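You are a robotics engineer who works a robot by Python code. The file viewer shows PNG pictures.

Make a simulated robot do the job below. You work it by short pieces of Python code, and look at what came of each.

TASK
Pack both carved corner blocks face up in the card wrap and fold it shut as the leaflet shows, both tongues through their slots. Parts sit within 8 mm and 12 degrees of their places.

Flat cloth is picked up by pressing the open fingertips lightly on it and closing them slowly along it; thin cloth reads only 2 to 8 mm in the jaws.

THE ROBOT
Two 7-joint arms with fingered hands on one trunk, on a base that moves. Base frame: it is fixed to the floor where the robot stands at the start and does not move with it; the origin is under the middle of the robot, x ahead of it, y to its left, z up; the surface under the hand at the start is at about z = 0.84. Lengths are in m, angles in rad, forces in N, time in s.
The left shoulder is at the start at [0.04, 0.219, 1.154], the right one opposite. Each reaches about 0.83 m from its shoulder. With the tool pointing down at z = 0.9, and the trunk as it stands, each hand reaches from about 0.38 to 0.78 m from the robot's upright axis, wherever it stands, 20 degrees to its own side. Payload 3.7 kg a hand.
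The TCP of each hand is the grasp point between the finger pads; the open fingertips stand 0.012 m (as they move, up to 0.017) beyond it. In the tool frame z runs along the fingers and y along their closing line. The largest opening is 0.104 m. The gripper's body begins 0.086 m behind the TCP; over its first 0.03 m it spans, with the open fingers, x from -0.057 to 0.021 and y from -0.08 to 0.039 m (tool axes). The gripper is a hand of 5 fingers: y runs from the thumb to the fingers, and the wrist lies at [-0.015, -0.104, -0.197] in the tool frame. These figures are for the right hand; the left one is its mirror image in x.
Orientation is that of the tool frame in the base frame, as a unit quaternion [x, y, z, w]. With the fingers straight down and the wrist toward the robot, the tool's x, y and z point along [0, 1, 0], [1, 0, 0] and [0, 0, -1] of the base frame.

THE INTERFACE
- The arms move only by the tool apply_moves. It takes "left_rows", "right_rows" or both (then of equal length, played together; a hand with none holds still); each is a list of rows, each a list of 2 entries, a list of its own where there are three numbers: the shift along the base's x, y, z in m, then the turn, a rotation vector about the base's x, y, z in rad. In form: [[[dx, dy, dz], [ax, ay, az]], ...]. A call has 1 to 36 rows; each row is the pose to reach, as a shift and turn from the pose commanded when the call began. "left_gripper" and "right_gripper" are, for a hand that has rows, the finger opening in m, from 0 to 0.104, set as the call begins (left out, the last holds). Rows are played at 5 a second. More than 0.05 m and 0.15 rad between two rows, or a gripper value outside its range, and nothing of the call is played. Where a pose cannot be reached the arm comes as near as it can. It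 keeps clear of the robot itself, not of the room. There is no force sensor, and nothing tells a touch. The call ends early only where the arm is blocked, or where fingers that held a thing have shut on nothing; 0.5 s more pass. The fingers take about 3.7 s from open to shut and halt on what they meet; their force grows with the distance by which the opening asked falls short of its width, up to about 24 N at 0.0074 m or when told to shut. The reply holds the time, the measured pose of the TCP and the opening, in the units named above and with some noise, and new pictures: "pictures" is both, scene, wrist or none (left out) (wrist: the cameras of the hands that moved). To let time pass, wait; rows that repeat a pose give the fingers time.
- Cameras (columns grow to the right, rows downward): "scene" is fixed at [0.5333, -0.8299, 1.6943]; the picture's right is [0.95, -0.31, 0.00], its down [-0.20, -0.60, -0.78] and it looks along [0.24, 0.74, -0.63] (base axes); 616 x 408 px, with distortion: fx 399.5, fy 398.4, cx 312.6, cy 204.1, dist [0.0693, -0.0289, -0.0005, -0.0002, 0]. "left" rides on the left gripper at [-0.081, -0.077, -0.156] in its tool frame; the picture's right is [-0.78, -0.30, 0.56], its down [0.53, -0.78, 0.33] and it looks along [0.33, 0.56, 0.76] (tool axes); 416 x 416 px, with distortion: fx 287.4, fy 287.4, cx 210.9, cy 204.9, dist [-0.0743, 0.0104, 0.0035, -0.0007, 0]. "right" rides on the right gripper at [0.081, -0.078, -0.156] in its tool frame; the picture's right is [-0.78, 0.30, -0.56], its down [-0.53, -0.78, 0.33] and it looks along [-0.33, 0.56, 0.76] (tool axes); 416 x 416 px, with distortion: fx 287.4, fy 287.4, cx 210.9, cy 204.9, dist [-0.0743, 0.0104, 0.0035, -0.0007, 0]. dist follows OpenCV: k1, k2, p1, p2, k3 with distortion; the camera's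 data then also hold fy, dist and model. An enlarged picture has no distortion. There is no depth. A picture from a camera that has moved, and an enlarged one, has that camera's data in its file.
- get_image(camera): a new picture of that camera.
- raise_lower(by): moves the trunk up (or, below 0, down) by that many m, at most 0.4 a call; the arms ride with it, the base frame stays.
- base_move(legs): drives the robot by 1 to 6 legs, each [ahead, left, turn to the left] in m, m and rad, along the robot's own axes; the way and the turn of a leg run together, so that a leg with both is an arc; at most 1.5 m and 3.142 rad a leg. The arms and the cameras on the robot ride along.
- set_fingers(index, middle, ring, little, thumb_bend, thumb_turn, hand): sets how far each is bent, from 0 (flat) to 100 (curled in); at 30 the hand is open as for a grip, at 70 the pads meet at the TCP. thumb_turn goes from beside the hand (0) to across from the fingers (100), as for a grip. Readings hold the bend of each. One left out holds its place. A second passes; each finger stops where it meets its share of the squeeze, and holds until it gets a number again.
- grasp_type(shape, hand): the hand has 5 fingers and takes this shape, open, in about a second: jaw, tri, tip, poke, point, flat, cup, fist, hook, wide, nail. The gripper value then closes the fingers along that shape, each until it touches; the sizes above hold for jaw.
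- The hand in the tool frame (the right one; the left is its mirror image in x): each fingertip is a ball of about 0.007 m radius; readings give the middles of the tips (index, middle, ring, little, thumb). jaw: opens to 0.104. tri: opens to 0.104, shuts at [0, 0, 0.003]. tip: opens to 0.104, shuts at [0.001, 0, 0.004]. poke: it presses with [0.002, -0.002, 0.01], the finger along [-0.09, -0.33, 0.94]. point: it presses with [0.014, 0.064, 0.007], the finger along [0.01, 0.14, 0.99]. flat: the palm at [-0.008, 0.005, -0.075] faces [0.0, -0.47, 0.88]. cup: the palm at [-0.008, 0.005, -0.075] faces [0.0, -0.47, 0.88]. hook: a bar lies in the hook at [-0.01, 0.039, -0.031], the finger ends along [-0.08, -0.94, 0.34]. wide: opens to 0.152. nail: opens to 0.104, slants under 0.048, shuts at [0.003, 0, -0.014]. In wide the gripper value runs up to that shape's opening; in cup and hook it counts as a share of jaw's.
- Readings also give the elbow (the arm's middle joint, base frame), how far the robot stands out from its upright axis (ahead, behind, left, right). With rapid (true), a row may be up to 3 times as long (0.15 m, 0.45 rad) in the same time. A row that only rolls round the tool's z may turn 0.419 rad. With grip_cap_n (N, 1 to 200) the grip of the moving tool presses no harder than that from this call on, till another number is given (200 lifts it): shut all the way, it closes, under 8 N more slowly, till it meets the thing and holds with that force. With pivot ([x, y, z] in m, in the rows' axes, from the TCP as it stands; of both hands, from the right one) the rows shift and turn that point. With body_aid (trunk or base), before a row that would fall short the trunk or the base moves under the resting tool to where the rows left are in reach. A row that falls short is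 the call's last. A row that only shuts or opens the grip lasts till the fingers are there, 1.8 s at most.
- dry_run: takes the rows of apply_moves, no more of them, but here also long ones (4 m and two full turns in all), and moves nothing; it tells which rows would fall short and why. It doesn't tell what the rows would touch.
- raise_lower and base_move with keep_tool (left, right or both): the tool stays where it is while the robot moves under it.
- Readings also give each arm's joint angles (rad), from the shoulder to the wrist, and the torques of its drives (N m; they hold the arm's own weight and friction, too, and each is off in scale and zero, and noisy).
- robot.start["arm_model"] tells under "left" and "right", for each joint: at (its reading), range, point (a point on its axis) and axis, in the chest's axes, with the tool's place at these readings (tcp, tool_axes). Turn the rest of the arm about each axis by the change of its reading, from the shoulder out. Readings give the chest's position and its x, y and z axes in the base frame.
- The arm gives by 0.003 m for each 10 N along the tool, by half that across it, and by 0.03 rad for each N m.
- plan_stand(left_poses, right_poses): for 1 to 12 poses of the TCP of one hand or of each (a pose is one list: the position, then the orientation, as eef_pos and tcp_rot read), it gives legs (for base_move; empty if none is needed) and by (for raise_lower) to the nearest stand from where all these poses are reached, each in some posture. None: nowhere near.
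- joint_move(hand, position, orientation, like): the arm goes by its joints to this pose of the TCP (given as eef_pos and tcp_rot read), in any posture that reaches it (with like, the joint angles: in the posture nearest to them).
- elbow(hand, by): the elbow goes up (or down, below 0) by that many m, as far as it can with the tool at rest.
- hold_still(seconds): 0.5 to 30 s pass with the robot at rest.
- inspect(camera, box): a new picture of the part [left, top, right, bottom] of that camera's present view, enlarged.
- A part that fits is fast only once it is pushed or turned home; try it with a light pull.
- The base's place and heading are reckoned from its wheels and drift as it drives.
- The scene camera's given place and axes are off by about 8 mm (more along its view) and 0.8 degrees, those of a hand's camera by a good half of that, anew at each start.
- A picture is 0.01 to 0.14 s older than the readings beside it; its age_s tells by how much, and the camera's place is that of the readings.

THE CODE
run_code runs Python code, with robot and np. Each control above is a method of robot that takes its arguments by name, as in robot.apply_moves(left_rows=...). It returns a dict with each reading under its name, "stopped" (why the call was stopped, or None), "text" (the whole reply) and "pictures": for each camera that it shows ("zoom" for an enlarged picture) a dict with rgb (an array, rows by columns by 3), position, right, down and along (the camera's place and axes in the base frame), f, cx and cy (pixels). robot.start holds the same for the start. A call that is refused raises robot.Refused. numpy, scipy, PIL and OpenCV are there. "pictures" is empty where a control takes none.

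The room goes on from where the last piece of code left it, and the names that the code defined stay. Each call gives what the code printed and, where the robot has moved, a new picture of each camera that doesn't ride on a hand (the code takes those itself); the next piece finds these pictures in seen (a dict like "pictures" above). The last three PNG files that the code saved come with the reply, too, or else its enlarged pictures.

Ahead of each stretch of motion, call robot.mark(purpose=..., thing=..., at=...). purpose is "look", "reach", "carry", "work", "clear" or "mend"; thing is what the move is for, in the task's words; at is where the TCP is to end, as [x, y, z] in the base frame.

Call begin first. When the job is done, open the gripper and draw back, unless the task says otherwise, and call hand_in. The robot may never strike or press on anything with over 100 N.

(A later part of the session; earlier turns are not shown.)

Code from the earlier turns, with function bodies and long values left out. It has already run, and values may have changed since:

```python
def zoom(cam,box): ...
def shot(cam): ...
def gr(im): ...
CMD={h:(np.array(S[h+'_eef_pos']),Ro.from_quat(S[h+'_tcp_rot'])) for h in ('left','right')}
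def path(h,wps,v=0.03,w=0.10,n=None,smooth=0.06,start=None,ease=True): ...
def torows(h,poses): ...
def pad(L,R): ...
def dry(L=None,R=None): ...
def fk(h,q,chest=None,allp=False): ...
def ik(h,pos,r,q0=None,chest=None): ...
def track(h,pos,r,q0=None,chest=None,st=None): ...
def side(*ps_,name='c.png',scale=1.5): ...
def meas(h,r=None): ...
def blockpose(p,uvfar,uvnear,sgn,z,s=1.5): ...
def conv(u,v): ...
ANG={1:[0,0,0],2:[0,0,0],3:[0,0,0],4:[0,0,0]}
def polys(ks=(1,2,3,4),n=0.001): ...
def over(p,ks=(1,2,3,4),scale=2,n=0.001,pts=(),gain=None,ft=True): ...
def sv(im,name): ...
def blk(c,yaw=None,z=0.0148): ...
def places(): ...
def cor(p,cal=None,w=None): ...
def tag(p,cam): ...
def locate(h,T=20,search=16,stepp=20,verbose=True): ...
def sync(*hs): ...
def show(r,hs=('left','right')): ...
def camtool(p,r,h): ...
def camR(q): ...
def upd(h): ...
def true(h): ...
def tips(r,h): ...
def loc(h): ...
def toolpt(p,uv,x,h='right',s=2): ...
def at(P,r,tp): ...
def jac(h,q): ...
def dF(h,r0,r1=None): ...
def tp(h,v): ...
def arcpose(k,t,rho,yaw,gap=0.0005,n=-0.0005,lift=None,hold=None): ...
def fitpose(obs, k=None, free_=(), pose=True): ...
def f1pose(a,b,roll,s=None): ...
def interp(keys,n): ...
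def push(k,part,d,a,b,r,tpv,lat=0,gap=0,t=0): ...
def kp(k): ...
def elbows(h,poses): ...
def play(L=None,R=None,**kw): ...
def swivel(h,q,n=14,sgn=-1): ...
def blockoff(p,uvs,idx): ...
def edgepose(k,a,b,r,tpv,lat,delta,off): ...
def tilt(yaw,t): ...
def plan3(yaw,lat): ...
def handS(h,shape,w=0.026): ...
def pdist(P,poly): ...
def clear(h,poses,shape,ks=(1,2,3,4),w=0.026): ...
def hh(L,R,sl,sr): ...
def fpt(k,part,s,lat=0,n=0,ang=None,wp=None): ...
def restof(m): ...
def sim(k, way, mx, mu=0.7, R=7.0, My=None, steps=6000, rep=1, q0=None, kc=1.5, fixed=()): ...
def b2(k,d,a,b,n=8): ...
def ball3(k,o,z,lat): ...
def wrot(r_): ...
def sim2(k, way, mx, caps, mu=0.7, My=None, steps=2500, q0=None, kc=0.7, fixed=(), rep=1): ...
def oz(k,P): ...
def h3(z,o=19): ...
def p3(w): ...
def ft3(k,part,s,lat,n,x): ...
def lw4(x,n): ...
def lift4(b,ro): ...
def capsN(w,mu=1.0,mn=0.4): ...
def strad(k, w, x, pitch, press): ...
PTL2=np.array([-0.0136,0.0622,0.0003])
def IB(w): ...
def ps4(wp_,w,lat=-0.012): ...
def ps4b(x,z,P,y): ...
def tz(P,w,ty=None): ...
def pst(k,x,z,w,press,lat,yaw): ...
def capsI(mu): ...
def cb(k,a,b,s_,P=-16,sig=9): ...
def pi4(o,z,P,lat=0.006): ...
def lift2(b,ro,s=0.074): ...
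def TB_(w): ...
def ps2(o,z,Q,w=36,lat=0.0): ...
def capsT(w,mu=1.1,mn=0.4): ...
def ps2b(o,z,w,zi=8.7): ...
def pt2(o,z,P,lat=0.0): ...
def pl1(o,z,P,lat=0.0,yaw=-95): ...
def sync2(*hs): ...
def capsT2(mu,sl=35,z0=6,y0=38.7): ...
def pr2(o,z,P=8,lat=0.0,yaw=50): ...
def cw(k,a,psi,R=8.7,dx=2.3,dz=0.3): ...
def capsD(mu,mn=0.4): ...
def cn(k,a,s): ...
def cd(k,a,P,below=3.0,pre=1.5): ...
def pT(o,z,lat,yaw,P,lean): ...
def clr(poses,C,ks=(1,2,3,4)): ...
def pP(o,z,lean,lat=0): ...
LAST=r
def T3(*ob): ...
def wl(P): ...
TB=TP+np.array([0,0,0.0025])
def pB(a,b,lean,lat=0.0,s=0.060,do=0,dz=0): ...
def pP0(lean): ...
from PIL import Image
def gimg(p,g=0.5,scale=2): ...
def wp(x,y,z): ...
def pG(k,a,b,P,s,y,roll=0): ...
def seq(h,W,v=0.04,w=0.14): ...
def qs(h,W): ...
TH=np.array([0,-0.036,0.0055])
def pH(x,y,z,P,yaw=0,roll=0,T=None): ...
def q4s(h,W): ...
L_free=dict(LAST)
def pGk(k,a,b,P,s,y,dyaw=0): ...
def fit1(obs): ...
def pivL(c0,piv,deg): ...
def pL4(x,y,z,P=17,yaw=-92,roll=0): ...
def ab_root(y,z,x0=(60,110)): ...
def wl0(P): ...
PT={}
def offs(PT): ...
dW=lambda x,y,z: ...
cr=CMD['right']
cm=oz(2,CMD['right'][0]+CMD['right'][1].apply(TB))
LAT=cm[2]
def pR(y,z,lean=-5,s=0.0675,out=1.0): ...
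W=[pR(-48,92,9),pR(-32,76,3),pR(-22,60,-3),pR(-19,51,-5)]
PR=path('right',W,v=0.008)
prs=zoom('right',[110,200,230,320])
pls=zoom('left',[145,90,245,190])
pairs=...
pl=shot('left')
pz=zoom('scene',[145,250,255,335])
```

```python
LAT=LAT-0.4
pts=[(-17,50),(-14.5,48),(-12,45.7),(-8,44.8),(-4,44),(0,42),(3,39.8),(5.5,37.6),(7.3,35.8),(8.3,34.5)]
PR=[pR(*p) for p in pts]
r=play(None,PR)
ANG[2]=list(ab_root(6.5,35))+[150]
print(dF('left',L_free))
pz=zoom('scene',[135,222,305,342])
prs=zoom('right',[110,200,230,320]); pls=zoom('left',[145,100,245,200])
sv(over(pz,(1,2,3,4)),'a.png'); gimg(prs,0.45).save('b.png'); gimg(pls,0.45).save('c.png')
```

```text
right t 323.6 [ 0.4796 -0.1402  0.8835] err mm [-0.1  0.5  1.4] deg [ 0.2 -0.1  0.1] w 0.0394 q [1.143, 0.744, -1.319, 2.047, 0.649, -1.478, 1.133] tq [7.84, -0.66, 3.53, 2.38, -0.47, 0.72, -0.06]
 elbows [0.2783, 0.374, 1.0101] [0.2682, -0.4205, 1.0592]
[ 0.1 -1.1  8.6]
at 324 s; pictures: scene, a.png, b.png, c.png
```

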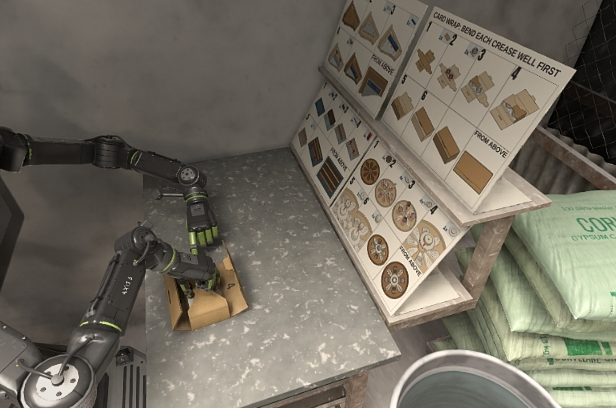

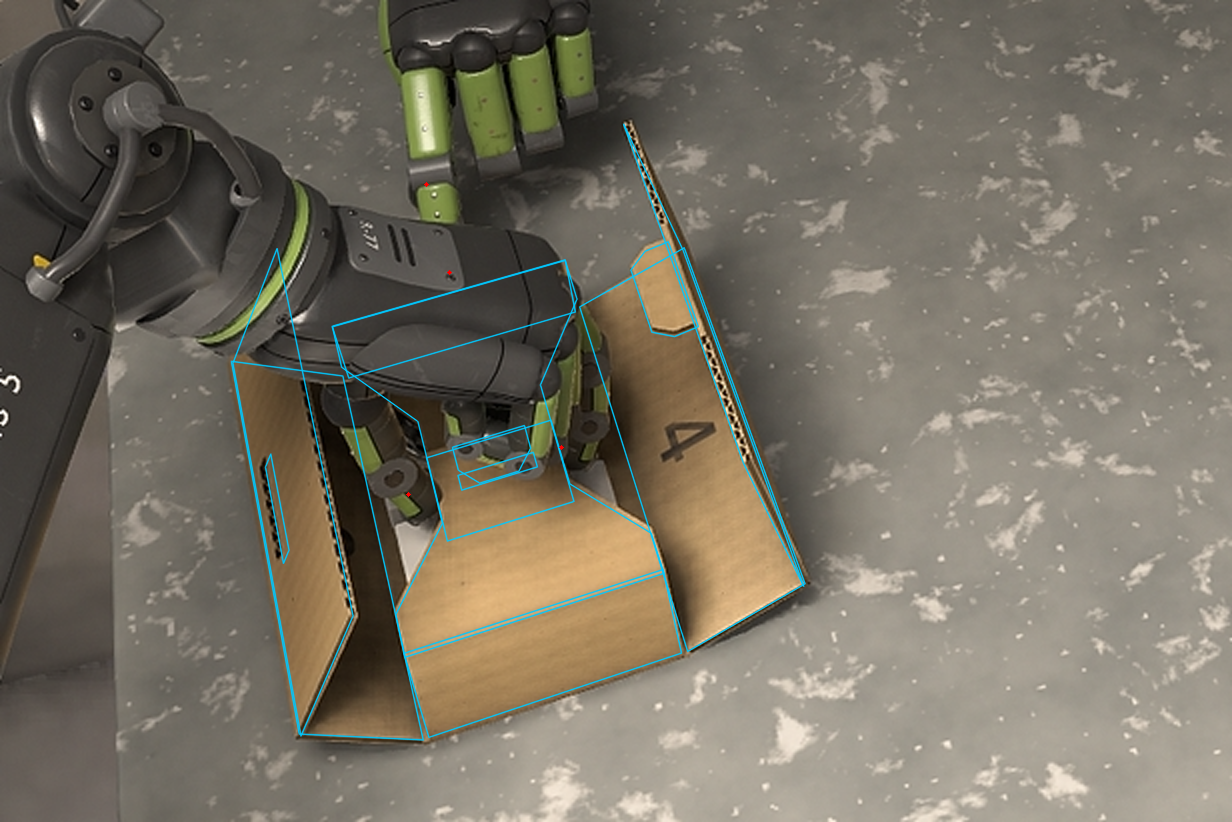

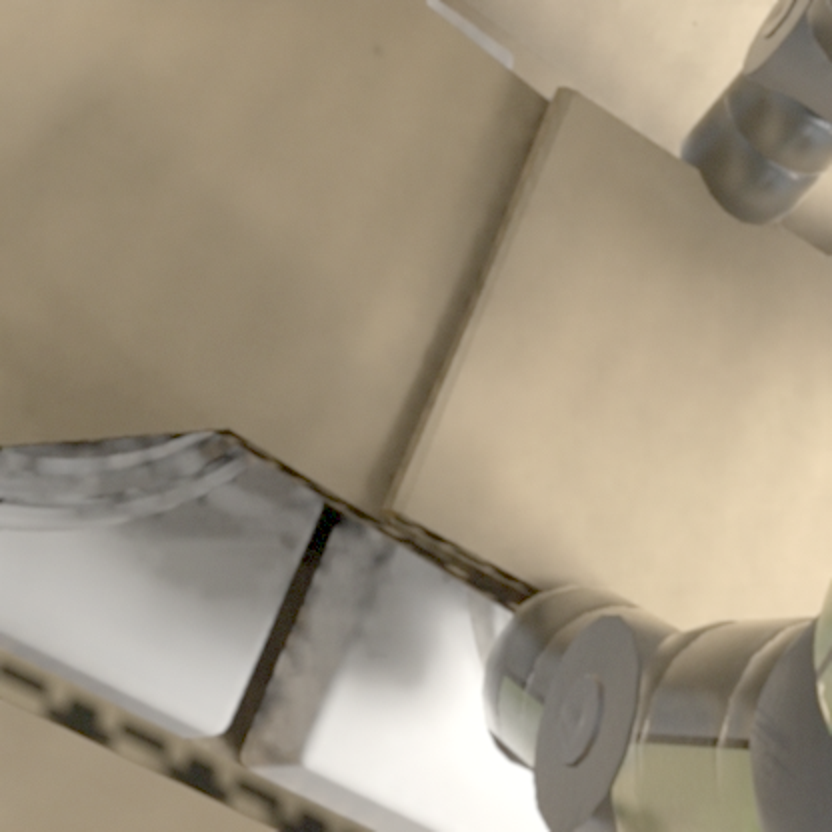

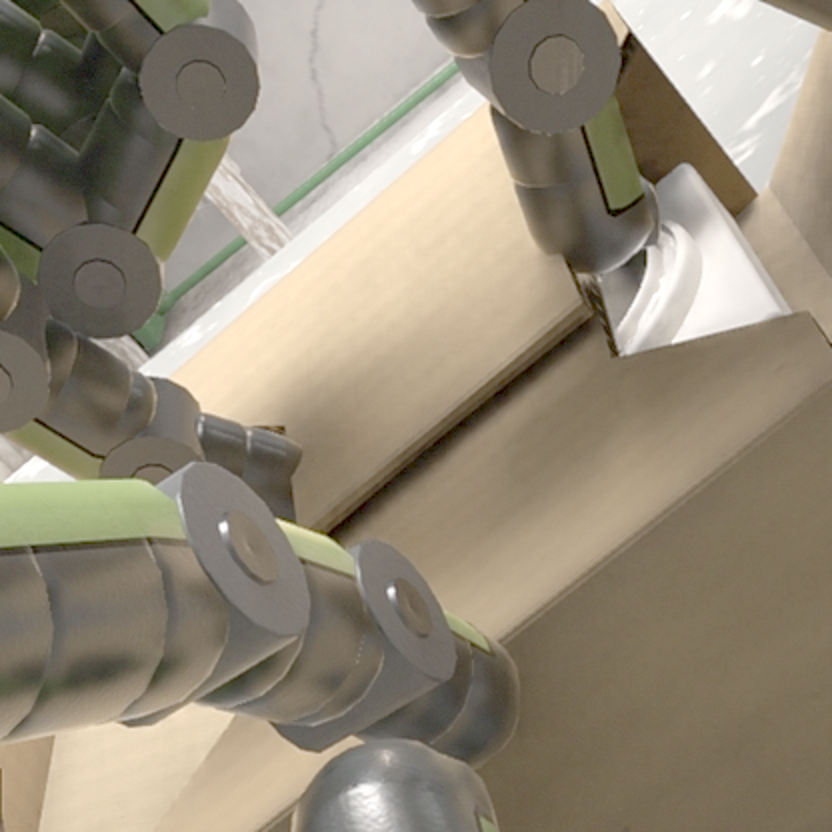

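```python
print(wl(T3((prs,386,513),(pls,591,308))),wl(T3((prs,228,429),(pls,612,355))))
pts=[(8.6,33.2),(7.5,36),(4,42),(0,48),(-3,54),(-4.5,58),(-4.5,59),(-4.5,59),(-4.5,59)]
PR=[pR(*p) for p in pts]
cl=CMD['left']
PL=[cl]*5+[(cl[0]+dW(0,7.5,1.0)*f,cl[1]) for f in (0.2,0.55,0.85,1)]
r=play(PL,PR)
print(dF('left',L_free))
prs=zoom('right',[100,190,230,320]); pls=zoom('left',[140,85,245,190])
gimg(prs,0.45).save('b.png'); gimg(pls,0.45).save('c.png')
```

```text
[-23.5   7.4  34.9] [-23.7  23.4  34. ]
left t 325.6 [0.4908 0.0239 0.8544] err mm [ 1.6 -0.9  2.8] deg [-0.6  0.   0.1] w 0.0 q [0.984, 0.585, -1.168, 1.395, 2.073, -0.934, -1.222] tq [10.57, 4.54, 2.66, 3.36, -0.68, -0.21, -0.08]
right t 325.6 [ 0.4813 -0.1553  0.9009] err mm [ 0.6 -2.  -0. ] deg [ 0.2 -0.1  0.1] w 0.0394 q [1.169, 0.784, -1.288, 2.065, 0.7, -1.485, 1.1] tq [8.61, -0.35, 4.12, 2.09, -0.79, 0.59, -0.02]
 elbows [0.2757, 0.3805, 1.0121] [0.2598, -0.4299, 1.0683]
[ 0.3 -1.8  7.5]
at 326 s; pictures: scene, b.png, c.png
```

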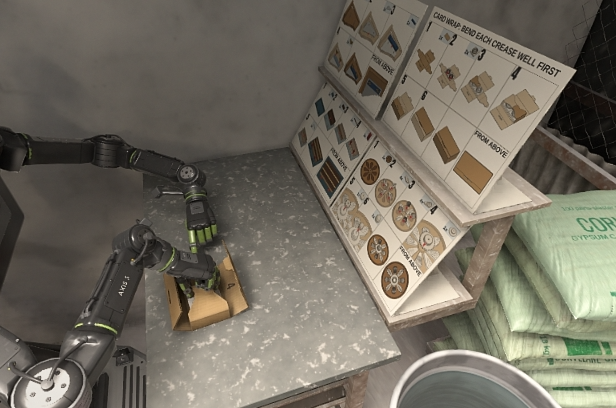

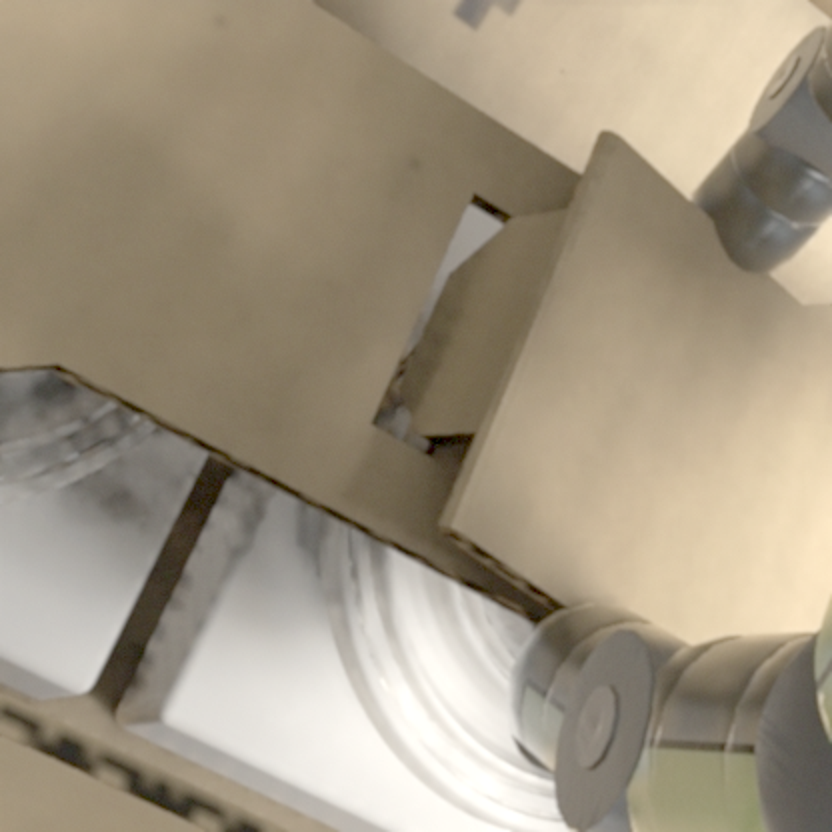

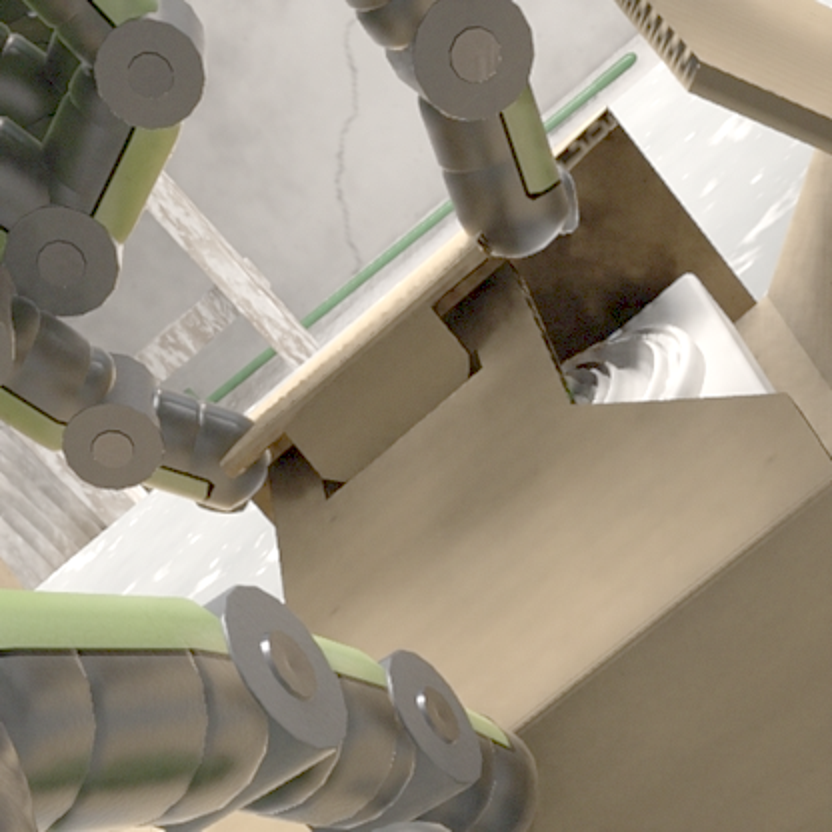

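```python
pairs={'sh +x':((512,217),(322,476)),'sh -x':((424,437),(468,353)),
'slot near +x':((475,194),(328,499)),'slot near -x':((371,422),(484,367)),'root -x':((442,525),(485,237)),'root +x':((607,131),(222,464))}
for k,(a,b) in pairs.items(): P=T3((prs,*a),(pls,*b)); PT[k]=wl0(P); print(k,wl(P))
print(oz(1,np.array(tips(LAST,'left'))[0]))
pr2=zoom('right',[0,110,110,220]); gimg(pr2,0.6).save('a.png')
```

```text
sh +x [12.3 -1.6 50. ]
sh -x [-13.6  -2.3  49.8]
slot near +x [13.   2.6 48.2]
slot near -x [-14.6   2.8  48.3]
root -x [-24.6  -2.8  60. ]
root +x [21.8 -3.5 59.6]
[ 7.  40.8  2.9]
at 326 s; pictures: a.png
```

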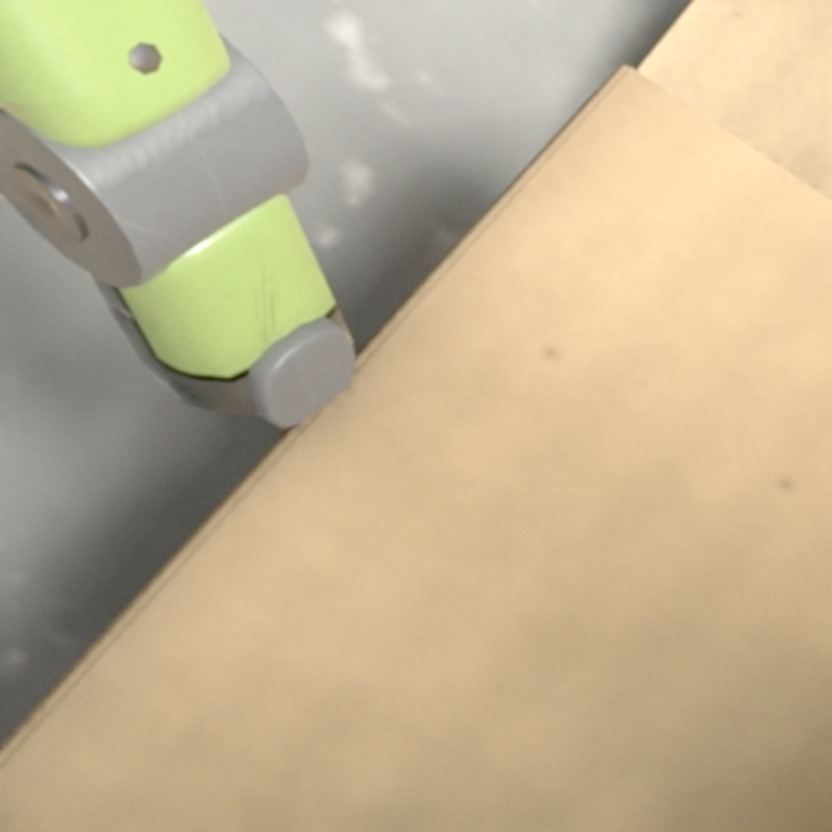

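```python
LAT=LAT+0.3
pts=[(-1,59),(3,58),(5,55.5),(5.6,51.5),(6,47.5),(6,44),(5.8,42)]
PR=[pR(*p) for p in pts]
robot.mark(purpose='work',thing="flap 2's tongue through slot 1",at=[float(v) for v in pR(-0.5,40)[0]])
r=play(None,PR)
prs=zoom('right',[100,190,230,320]); pls=zoom('left',[140,85,245,190])
gimg(prs,0.45).save('b.png'); gimg(pls,0.45).save('c.png')
```

```text
right t 327.8 [ 0.4803 -0.1433  0.889 ] err mm [ 0.1 -0.1  1.1] deg [ 0.  -0.1  0.1] w 0.039 q [1.147, 0.75, -1.304, 2.053, 0.661, -1.485, 1.122] tq [8.33, 0.34, 3.87, 2.62, -0.65, 0.66, 0.0]
 elbows [0.2757, 0.3805, 1.0121] [0.2644, -0.4197, 1.0588]
at 328 s; pictures: scene, b.png, c.png
```

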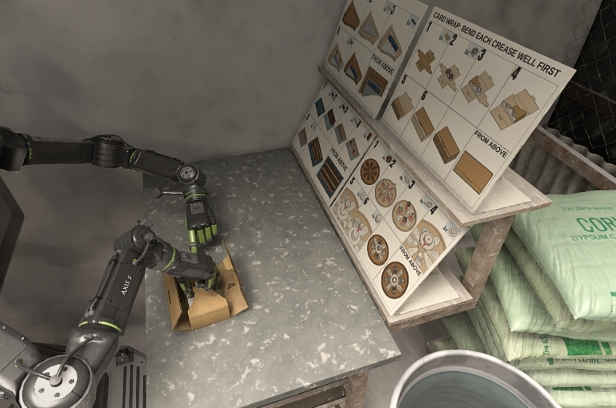

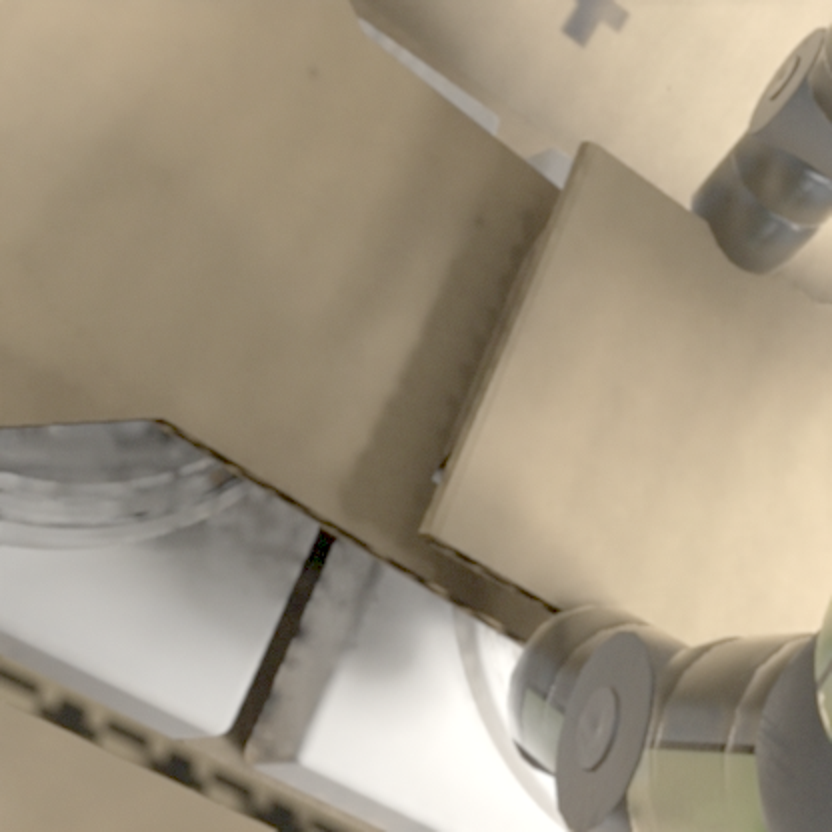

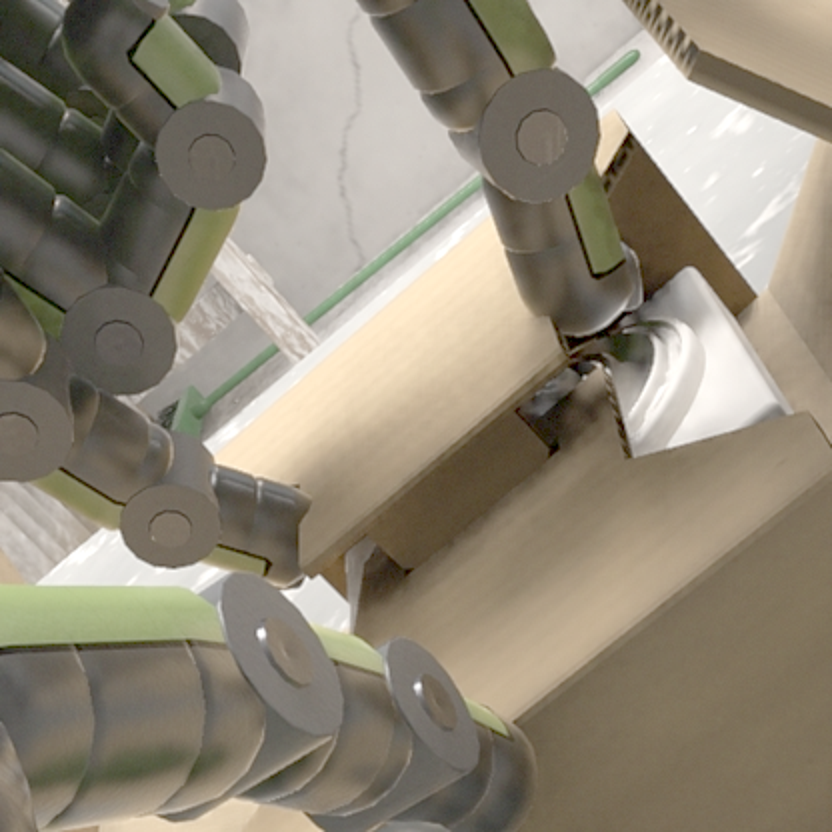

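```python
print(wl(T3((prs,420,532),(pls,570,353))),wl(T3((prs,159,419),(pls,625,457))))
PR=[pR(*p) for p in [(4,41.5),(1.5,40.8),(0,40),(0,39.5),(0,39.5)]]
r=play(None,PR)
prs=zoom('right',[100,190,230,320]); pls=zoom('left',[140,85,245,190])
gimg(prs,0.45).save('b.png'); gimg(pls,0.45).save('c.png')
```

```text
[-24.7   7.3  44.3] [-24.7  31.9  36.7]
right t 328.9 [ 0.4812 -0.1478  0.8866] err mm [0.5 1.2 0.5] deg [ 0.1 -0.   0.2] w 0.0396 q [1.14, 0.766, -1.3, 2.051, 0.663, -1.47, 1.112] tq [8.47, 0.86, 3.82, 1.53, -0.93, 0.02, -0.09]
 elbows [0.2757, 0.3805, 1.0121] [0.261, -0.4267, 1.0582]
at 329 s; pictures: scene, b.png, c.png
```

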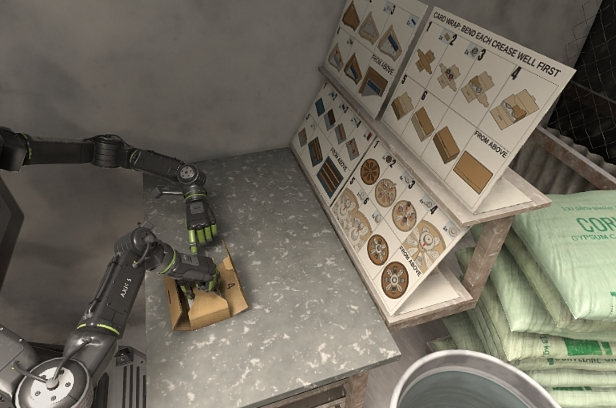

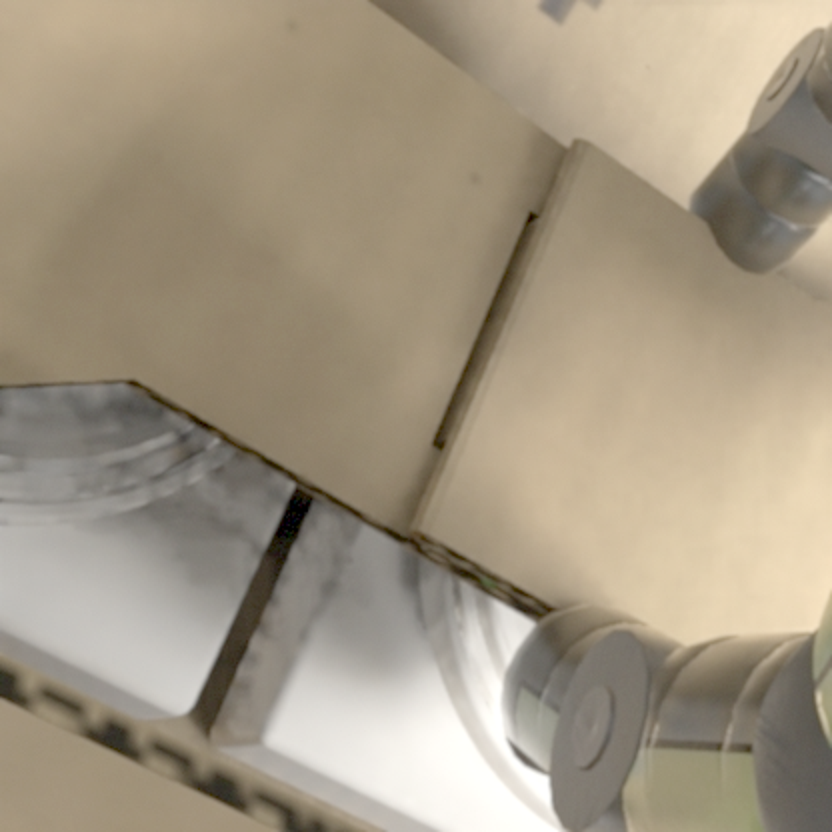

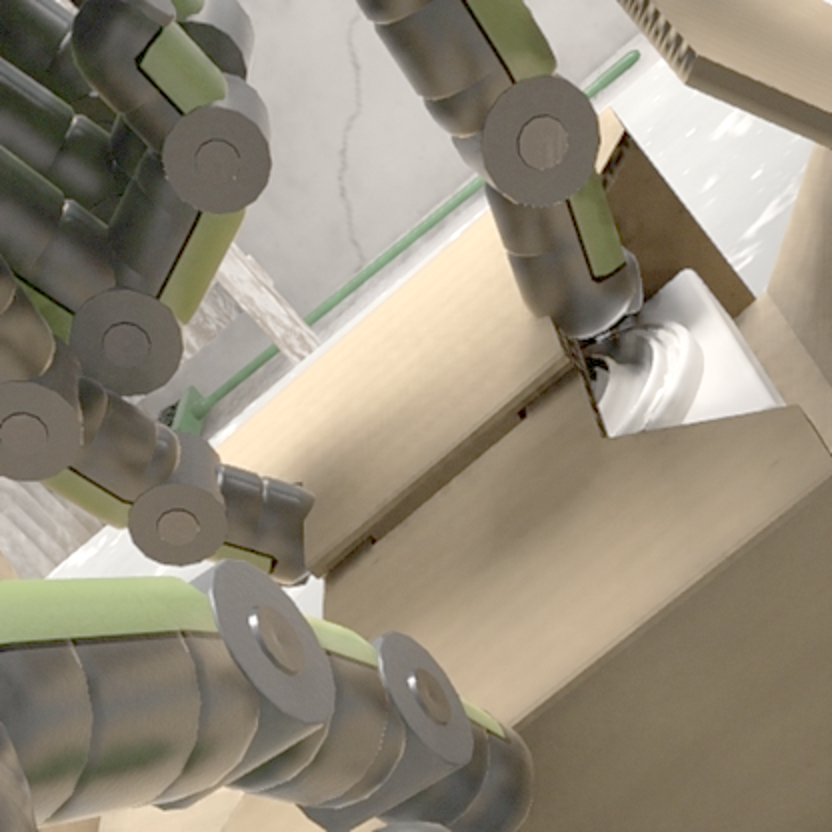

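```python
print('root',wl(T3((prs,412,531),(pls,569,356))),'slot',wl(T3((prs,432,443),(pls,528,416))),wl(T3((prs,531,211),(pls,376,543))))
print(dF('left',L_free),oz(1,np.array(tips(LAST,'left'))[0]))
pz0=zoom('scene',[145,250,255,335])
PR=[pR(*p) for p in [(0,41),(-0.5,43),(-0.5,44)]]
r=play(None,PR)
pz=zoom('scene',[145,250,255,335])
prs=zoom('right',[100,190,230,320]); pls=zoom('left',[140,85,245,190])
gimg(prs,0.45).save('b.png'); gimg(pls,0.45).save('c.png')
A=gimg(pz0,0.7).crop((250,450,1150,822)); B=gimg(pz,0.7).crop((250,450,1150,822))
im=Image.new('RGB',(900,744)); im.paste(A,(0,0)); im.paste(B,(0,372)); im.save('a.png')
```

```text
root [-25.    2.4  42.6] slot [-15.7   2.8  40. ] [11.7  2.7 39.8]
[ 0.7 -0.6  7.9] [ 6.4 41.5  0.9]
right t 330.0 [ 0.4818 -0.1505  0.8888] err mm [ 1.1 -1.  -0.7] deg [-0.1 -0.   0. ] w 0.0398 q [1.145, 0.771, -1.295, 2.056, 0.668, -1.475, 1.11] tq [8.5, 0.27, 3.89, 2.84, -0.54, 0.41, -0.01]
 elbows [0.2757, 0.3805, 1.0121] [0.261, -0.4264, 1.0584]
at 330 s; pictures: scene, b.png, c.png, a.png
```

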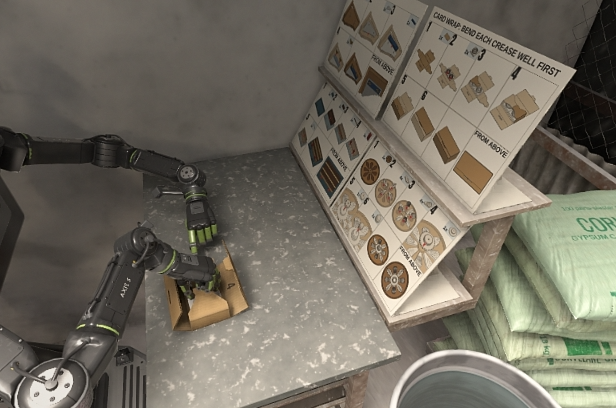

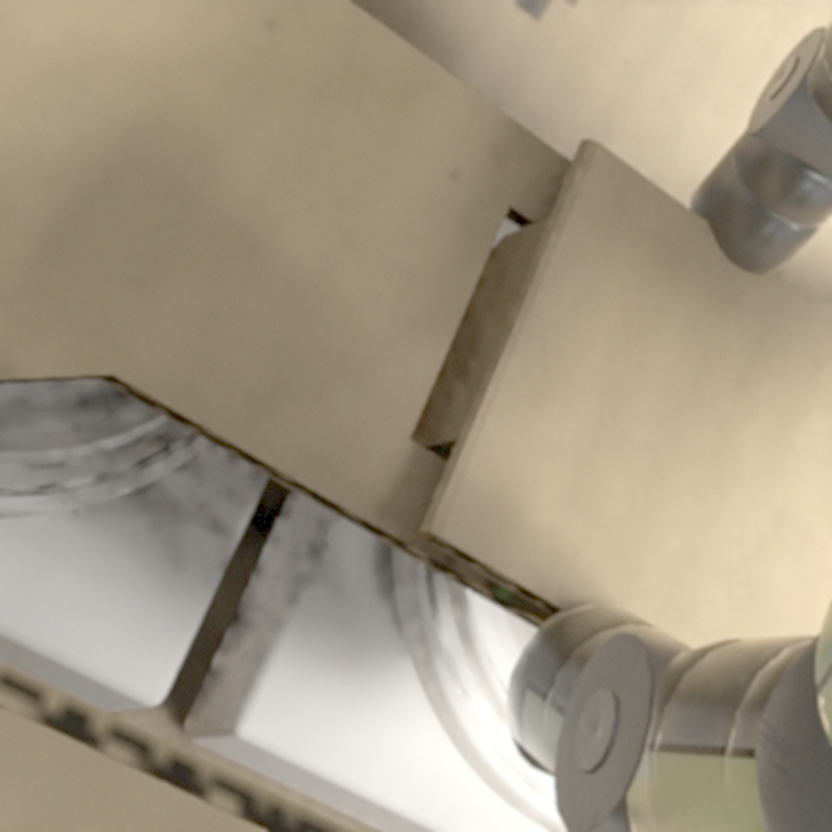

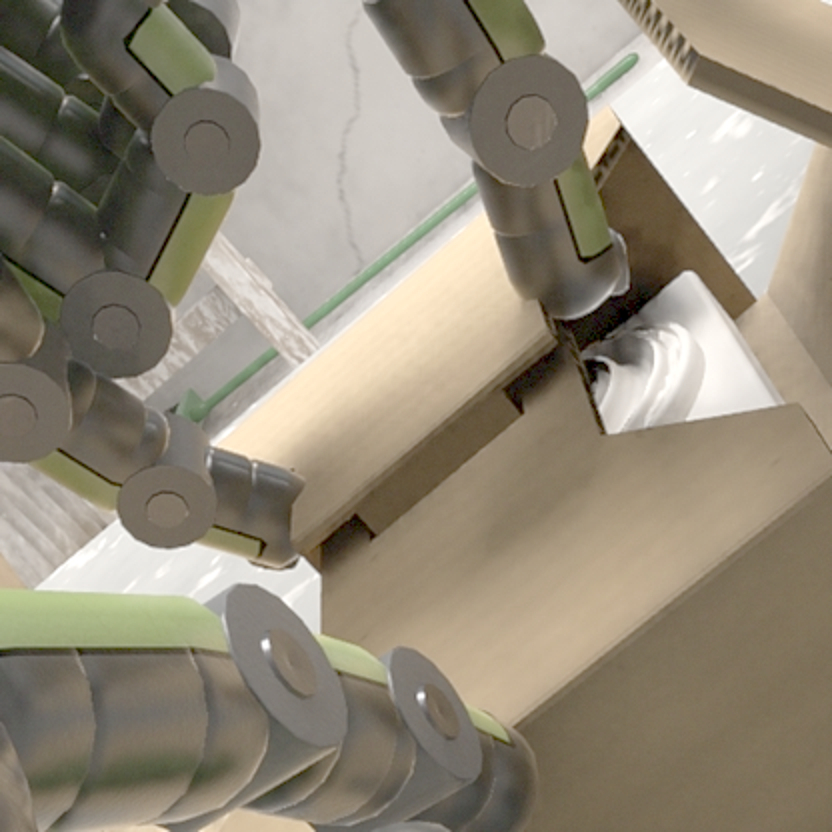

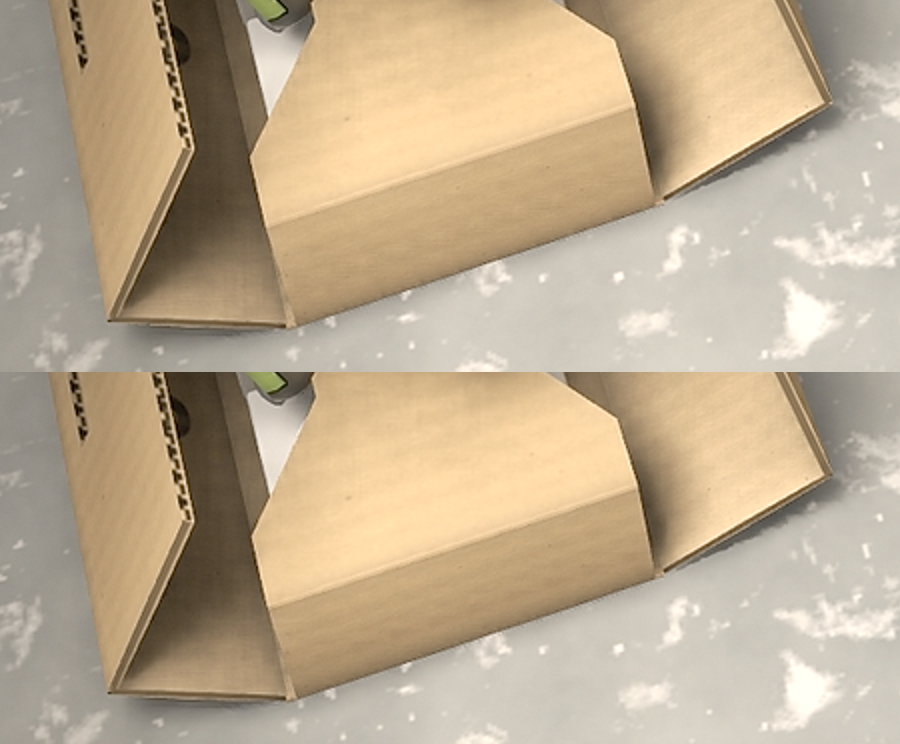

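```python
R_ref=dict(LAST)
print('root',wl(T3((prs,421,530),(pls,553,338))),'slot',wl(T3((prs,411,436),(pls,525,413))),wl(T3((prs,511,207),(pls,376,538))))
PR=[pR(*p) for p in [(-0.7,42),(-1,39.5),(-1,37.5),(-1,37)]]
r=play(None,PR)
print(dF('right',R_ref),dF('left',L_free),LAST['left_bend'])
prs=zoom('right',[100,190,230,320]); pls=zoom('left',[140,85,245,190])
gimg(prs,0.45).save('b.png'); gimg(pls,0.45).save('c.png')
```

```text
root [-24.3  -0.2  45.5] slot [-15.2   2.4  40.9] [11.8  2.2 40.8]
right t 331.1 [ 0.4814 -0.1508  0.8865] err mm [ 0.6 -0.9  2.3] deg [ 0.2 -0.3  0.1] w 0.04 q [1.136, 0.771, -1.299, 2.053, 0.66, -1.464, 1.108] tq [7.58, 0.6, 3.24, 1.36, -0.55, 0.14, -0.15]
 elbows [0.2757, 0.3805, 1.0121] [0.2613, -0.426, 1.0583]
[-1.7  1.1  3.4] [ 0.3 -0.8  7.7] [28.0, 100.0, 100.0, 100.0, 99.0, 87.0]
at 331 s; pictures: scene, b.png, c.png
```

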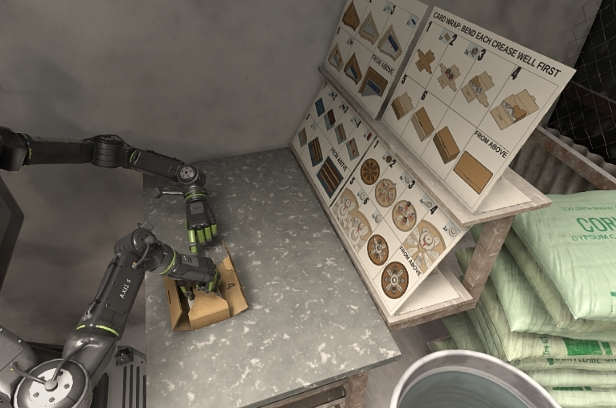

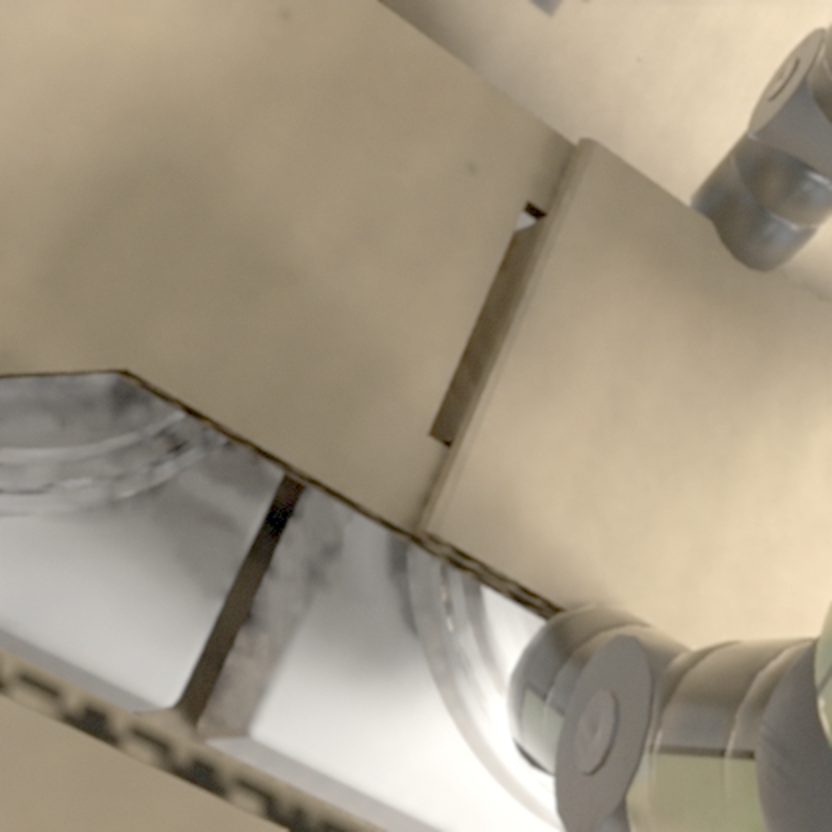

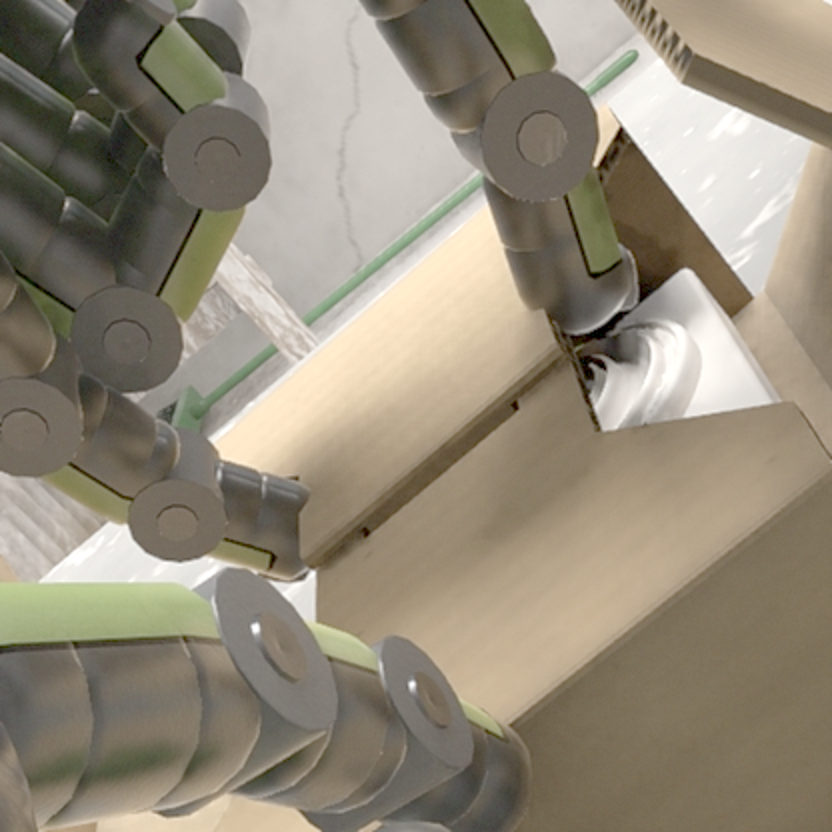

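```python
P=T3((prs,418,530),(pls,562,349)); print('root',wl(P),'slot',wl(T3((prs,428,433),(pls,520,409))),wl(T3((prs,528,201),(pls,366,539))))
for y,z in [(2.4,42.6),(-0.2,45.5),wl0(P)[1:]]: print(np.round(ab_root(y-0.6,z-0.6),1))
r=play(None,[pR(-1,39),pR(-1,40.5)])
r=play(None,[CMD['right']]*3,rg=0.054,grip_cap_n=24)
pz=zoom('scene',[135,222,305,342])
prs=zoom('right',[100,190,230,320]); pls=zoom('left',[140,85,245,190])
gimg(prs,0.45).save('b.png'); gimg(pls,0.45).save('c.png')
```

```text
root [-24.2   1.4  42.2] slot [-15.    3.4  40.3] [12.5  3.2 40.1]
[92.2 87.6]
[88.7 89.2]
[90.8 89.3]
right t 331.6 [ 0.48   -0.1507  0.8875] err mm [-0.8 -0.7  0.6] deg [ 0.2 -0.1  0.1] w 0.04 q [1.138, 0.771, -1.297, 2.054, 0.663, -1.468, 1.108] tq [7.93, 1.36, 3.48, 2.47, -0.6, 0.04, -0.1]
 elbows [0.2757, 0.3805, 1.0121] [0.2613, -0.426, 1.0583]
right t 333.3 [ 0.4813 -0.1515  0.8865] err mm [ 0.5 -1.5 -0.4] deg [ 0.2 -0.1 -0. ] w 0.0548 q [1.138, 0.771, -1.297, 2.053, 0.663, -1.468, 1.107] tq [8.6, 0.45, 4.06, 2.49, -0.8, 0.35, -0.07]
 elbows [0.2757, 0.3805, 1.0121] [0.2592, -0.4284, 1.0609]
at 333 s; pictures: scene, b.png, c.png
```

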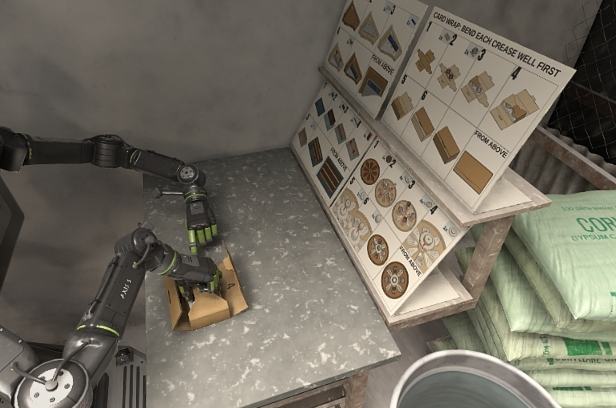

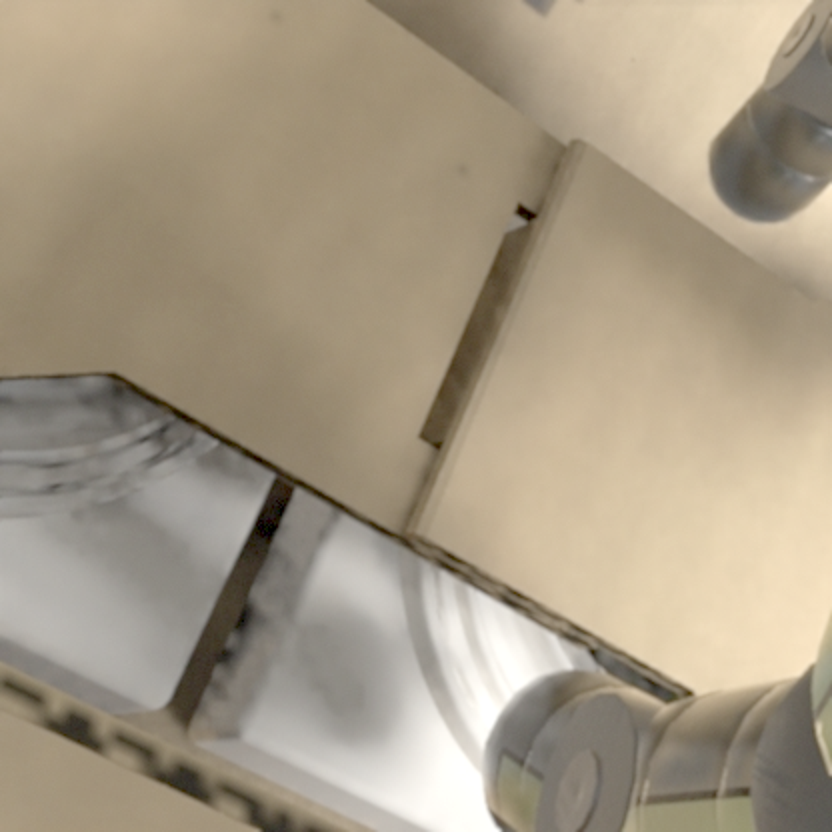

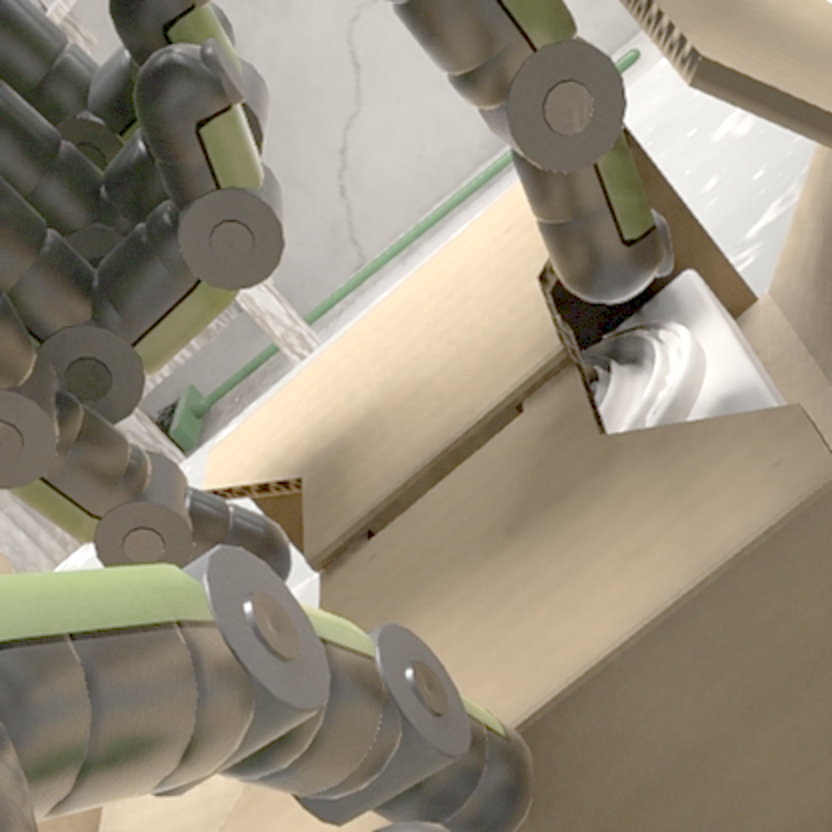

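```python
ANG[1]=[92,87,0]; ANG[2]=[90.8,89.3,92]
sync2('right')
cl=wl0(CMD['left'][0]+CMD['left'][1].apply(PTL2)); print(cl)
WL=[pL4(cl[0],cl[1]+2,47,25,-95),pL4(18,118,55,23,-95),pL4(100,118,45,18,-92),pL4(114,90,34),pL4(113,40,22)]
cr=wl0(CMD['right'][0]+CMD['right'][1].apply(TH))
WR=[pH(cr[0]+1,cr[1],80,0,0,3),pH(cr[0]-2,-8,116,5,0,1),pH(-58,6,122,10)]
print((WR[0][1]*CMD['right'][1].inv()).as_rotvec()*57.3)
WR=[pH(cr[0]+1,cr[1],80,0,0,-3),pH(cr[0]-2,-8,116,5,0,-1),pH(-58,6,122,10)] if abs((WR[0][1]*CMD['right'][1].inv()).magnitude())>0.08 else WR
PL=path('left',WL,v=0.022); PR=path('right',WR,n=len(PL)); print(len(PL))
clear('right',PR,'tip',ks=(2,3,4),w=0.054); hh(PL,PR,'point','tip')
assert 'every row' in dry(PL,PR)['text']
robot.mark(purpose='reach',thing='flaps 3 and 4 of the card wrap',at=[float(v) for v in pH(-95,10,18,22)[0]])
r=play(PL,PR)
pz=zoom('scene',[135,222,305,342]); pr=shot('right'); pl=shot('left')
sv(over(pz,(1,2,3,4)),'a.png'); sv(over(pr,(1,2,3,4)),'b.png'); sv(over(pl,(1,4)),'c.png')
```

```text
[ 1.7408 96.1668 38.    ]
[7.8071 0.7638 0.0451]
12
 clear 2 [15, 22, 32, 43, 54, 65, 75, 84, 90, 95, 98, 99]
 clear 3 [-7, -4, 4, 15, 24, 32, 40, 48, 52, 54, 55, 56]
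 clear 4 [3, 2, 6, 8, 14, 24, 35, 45, 55, 64, 69, 71]
 clear tab [56, 63, 74, 85, 96, 106, 116, 125, 131, 133, 135, 135]
 hands [107, 113, 124, 130, 135, 142, 147, 146, 141, 137, 137, 137]
every row is in reach
left fingertips at the last pose, as now bent (base frame): [[0.591, -0.08, 0.86], [0.61, 0.003, 0.896], [0.626, 0.008, 0.9], [0.638, 0.009, 0.903], [0.586, -0.044, 0.876]]
right fingertips at the last pose, as now bent (base frame): [[0.494, -0.122, 0.975], [0.449, -0.133, 1.02], [0.446, -0.151, 1.027], [0.445, -0.162, 1.033], [0.426, -0.128, 0.964]]
left t 336.7 [ 0.6018 -0.0173  0.8414] err mm [ 0.1  1.1 -2.3] deg [ 0.5 -0.2  0. ] w 0.0004 q [1.204, 0.138, -1.194, 0.623, 2.007, -1.112, -1.363] tq [16.85, 1.24, 3.22, 5.06, 0.85, 0.1, 0.15]
right t 336.7 [ 0.458  -0.123   0.9722] err mm [ 0.3  0.6 -1.1] deg [ 0.   0.3 -0. ] w 0.0548 q [1.234, 0.784, -1.206, 2.281, 0.674, -1.59, 1.248] tq [8.04, -0.12, 3.74, 1.4, -0.91, 0.42, -0.06]
 elbows [0.3359, 0.245, 1.0487] [0.2667, -0.4281, 1.0814]
at 337 s; pictures: scene, a.png, b.png, c.png
```

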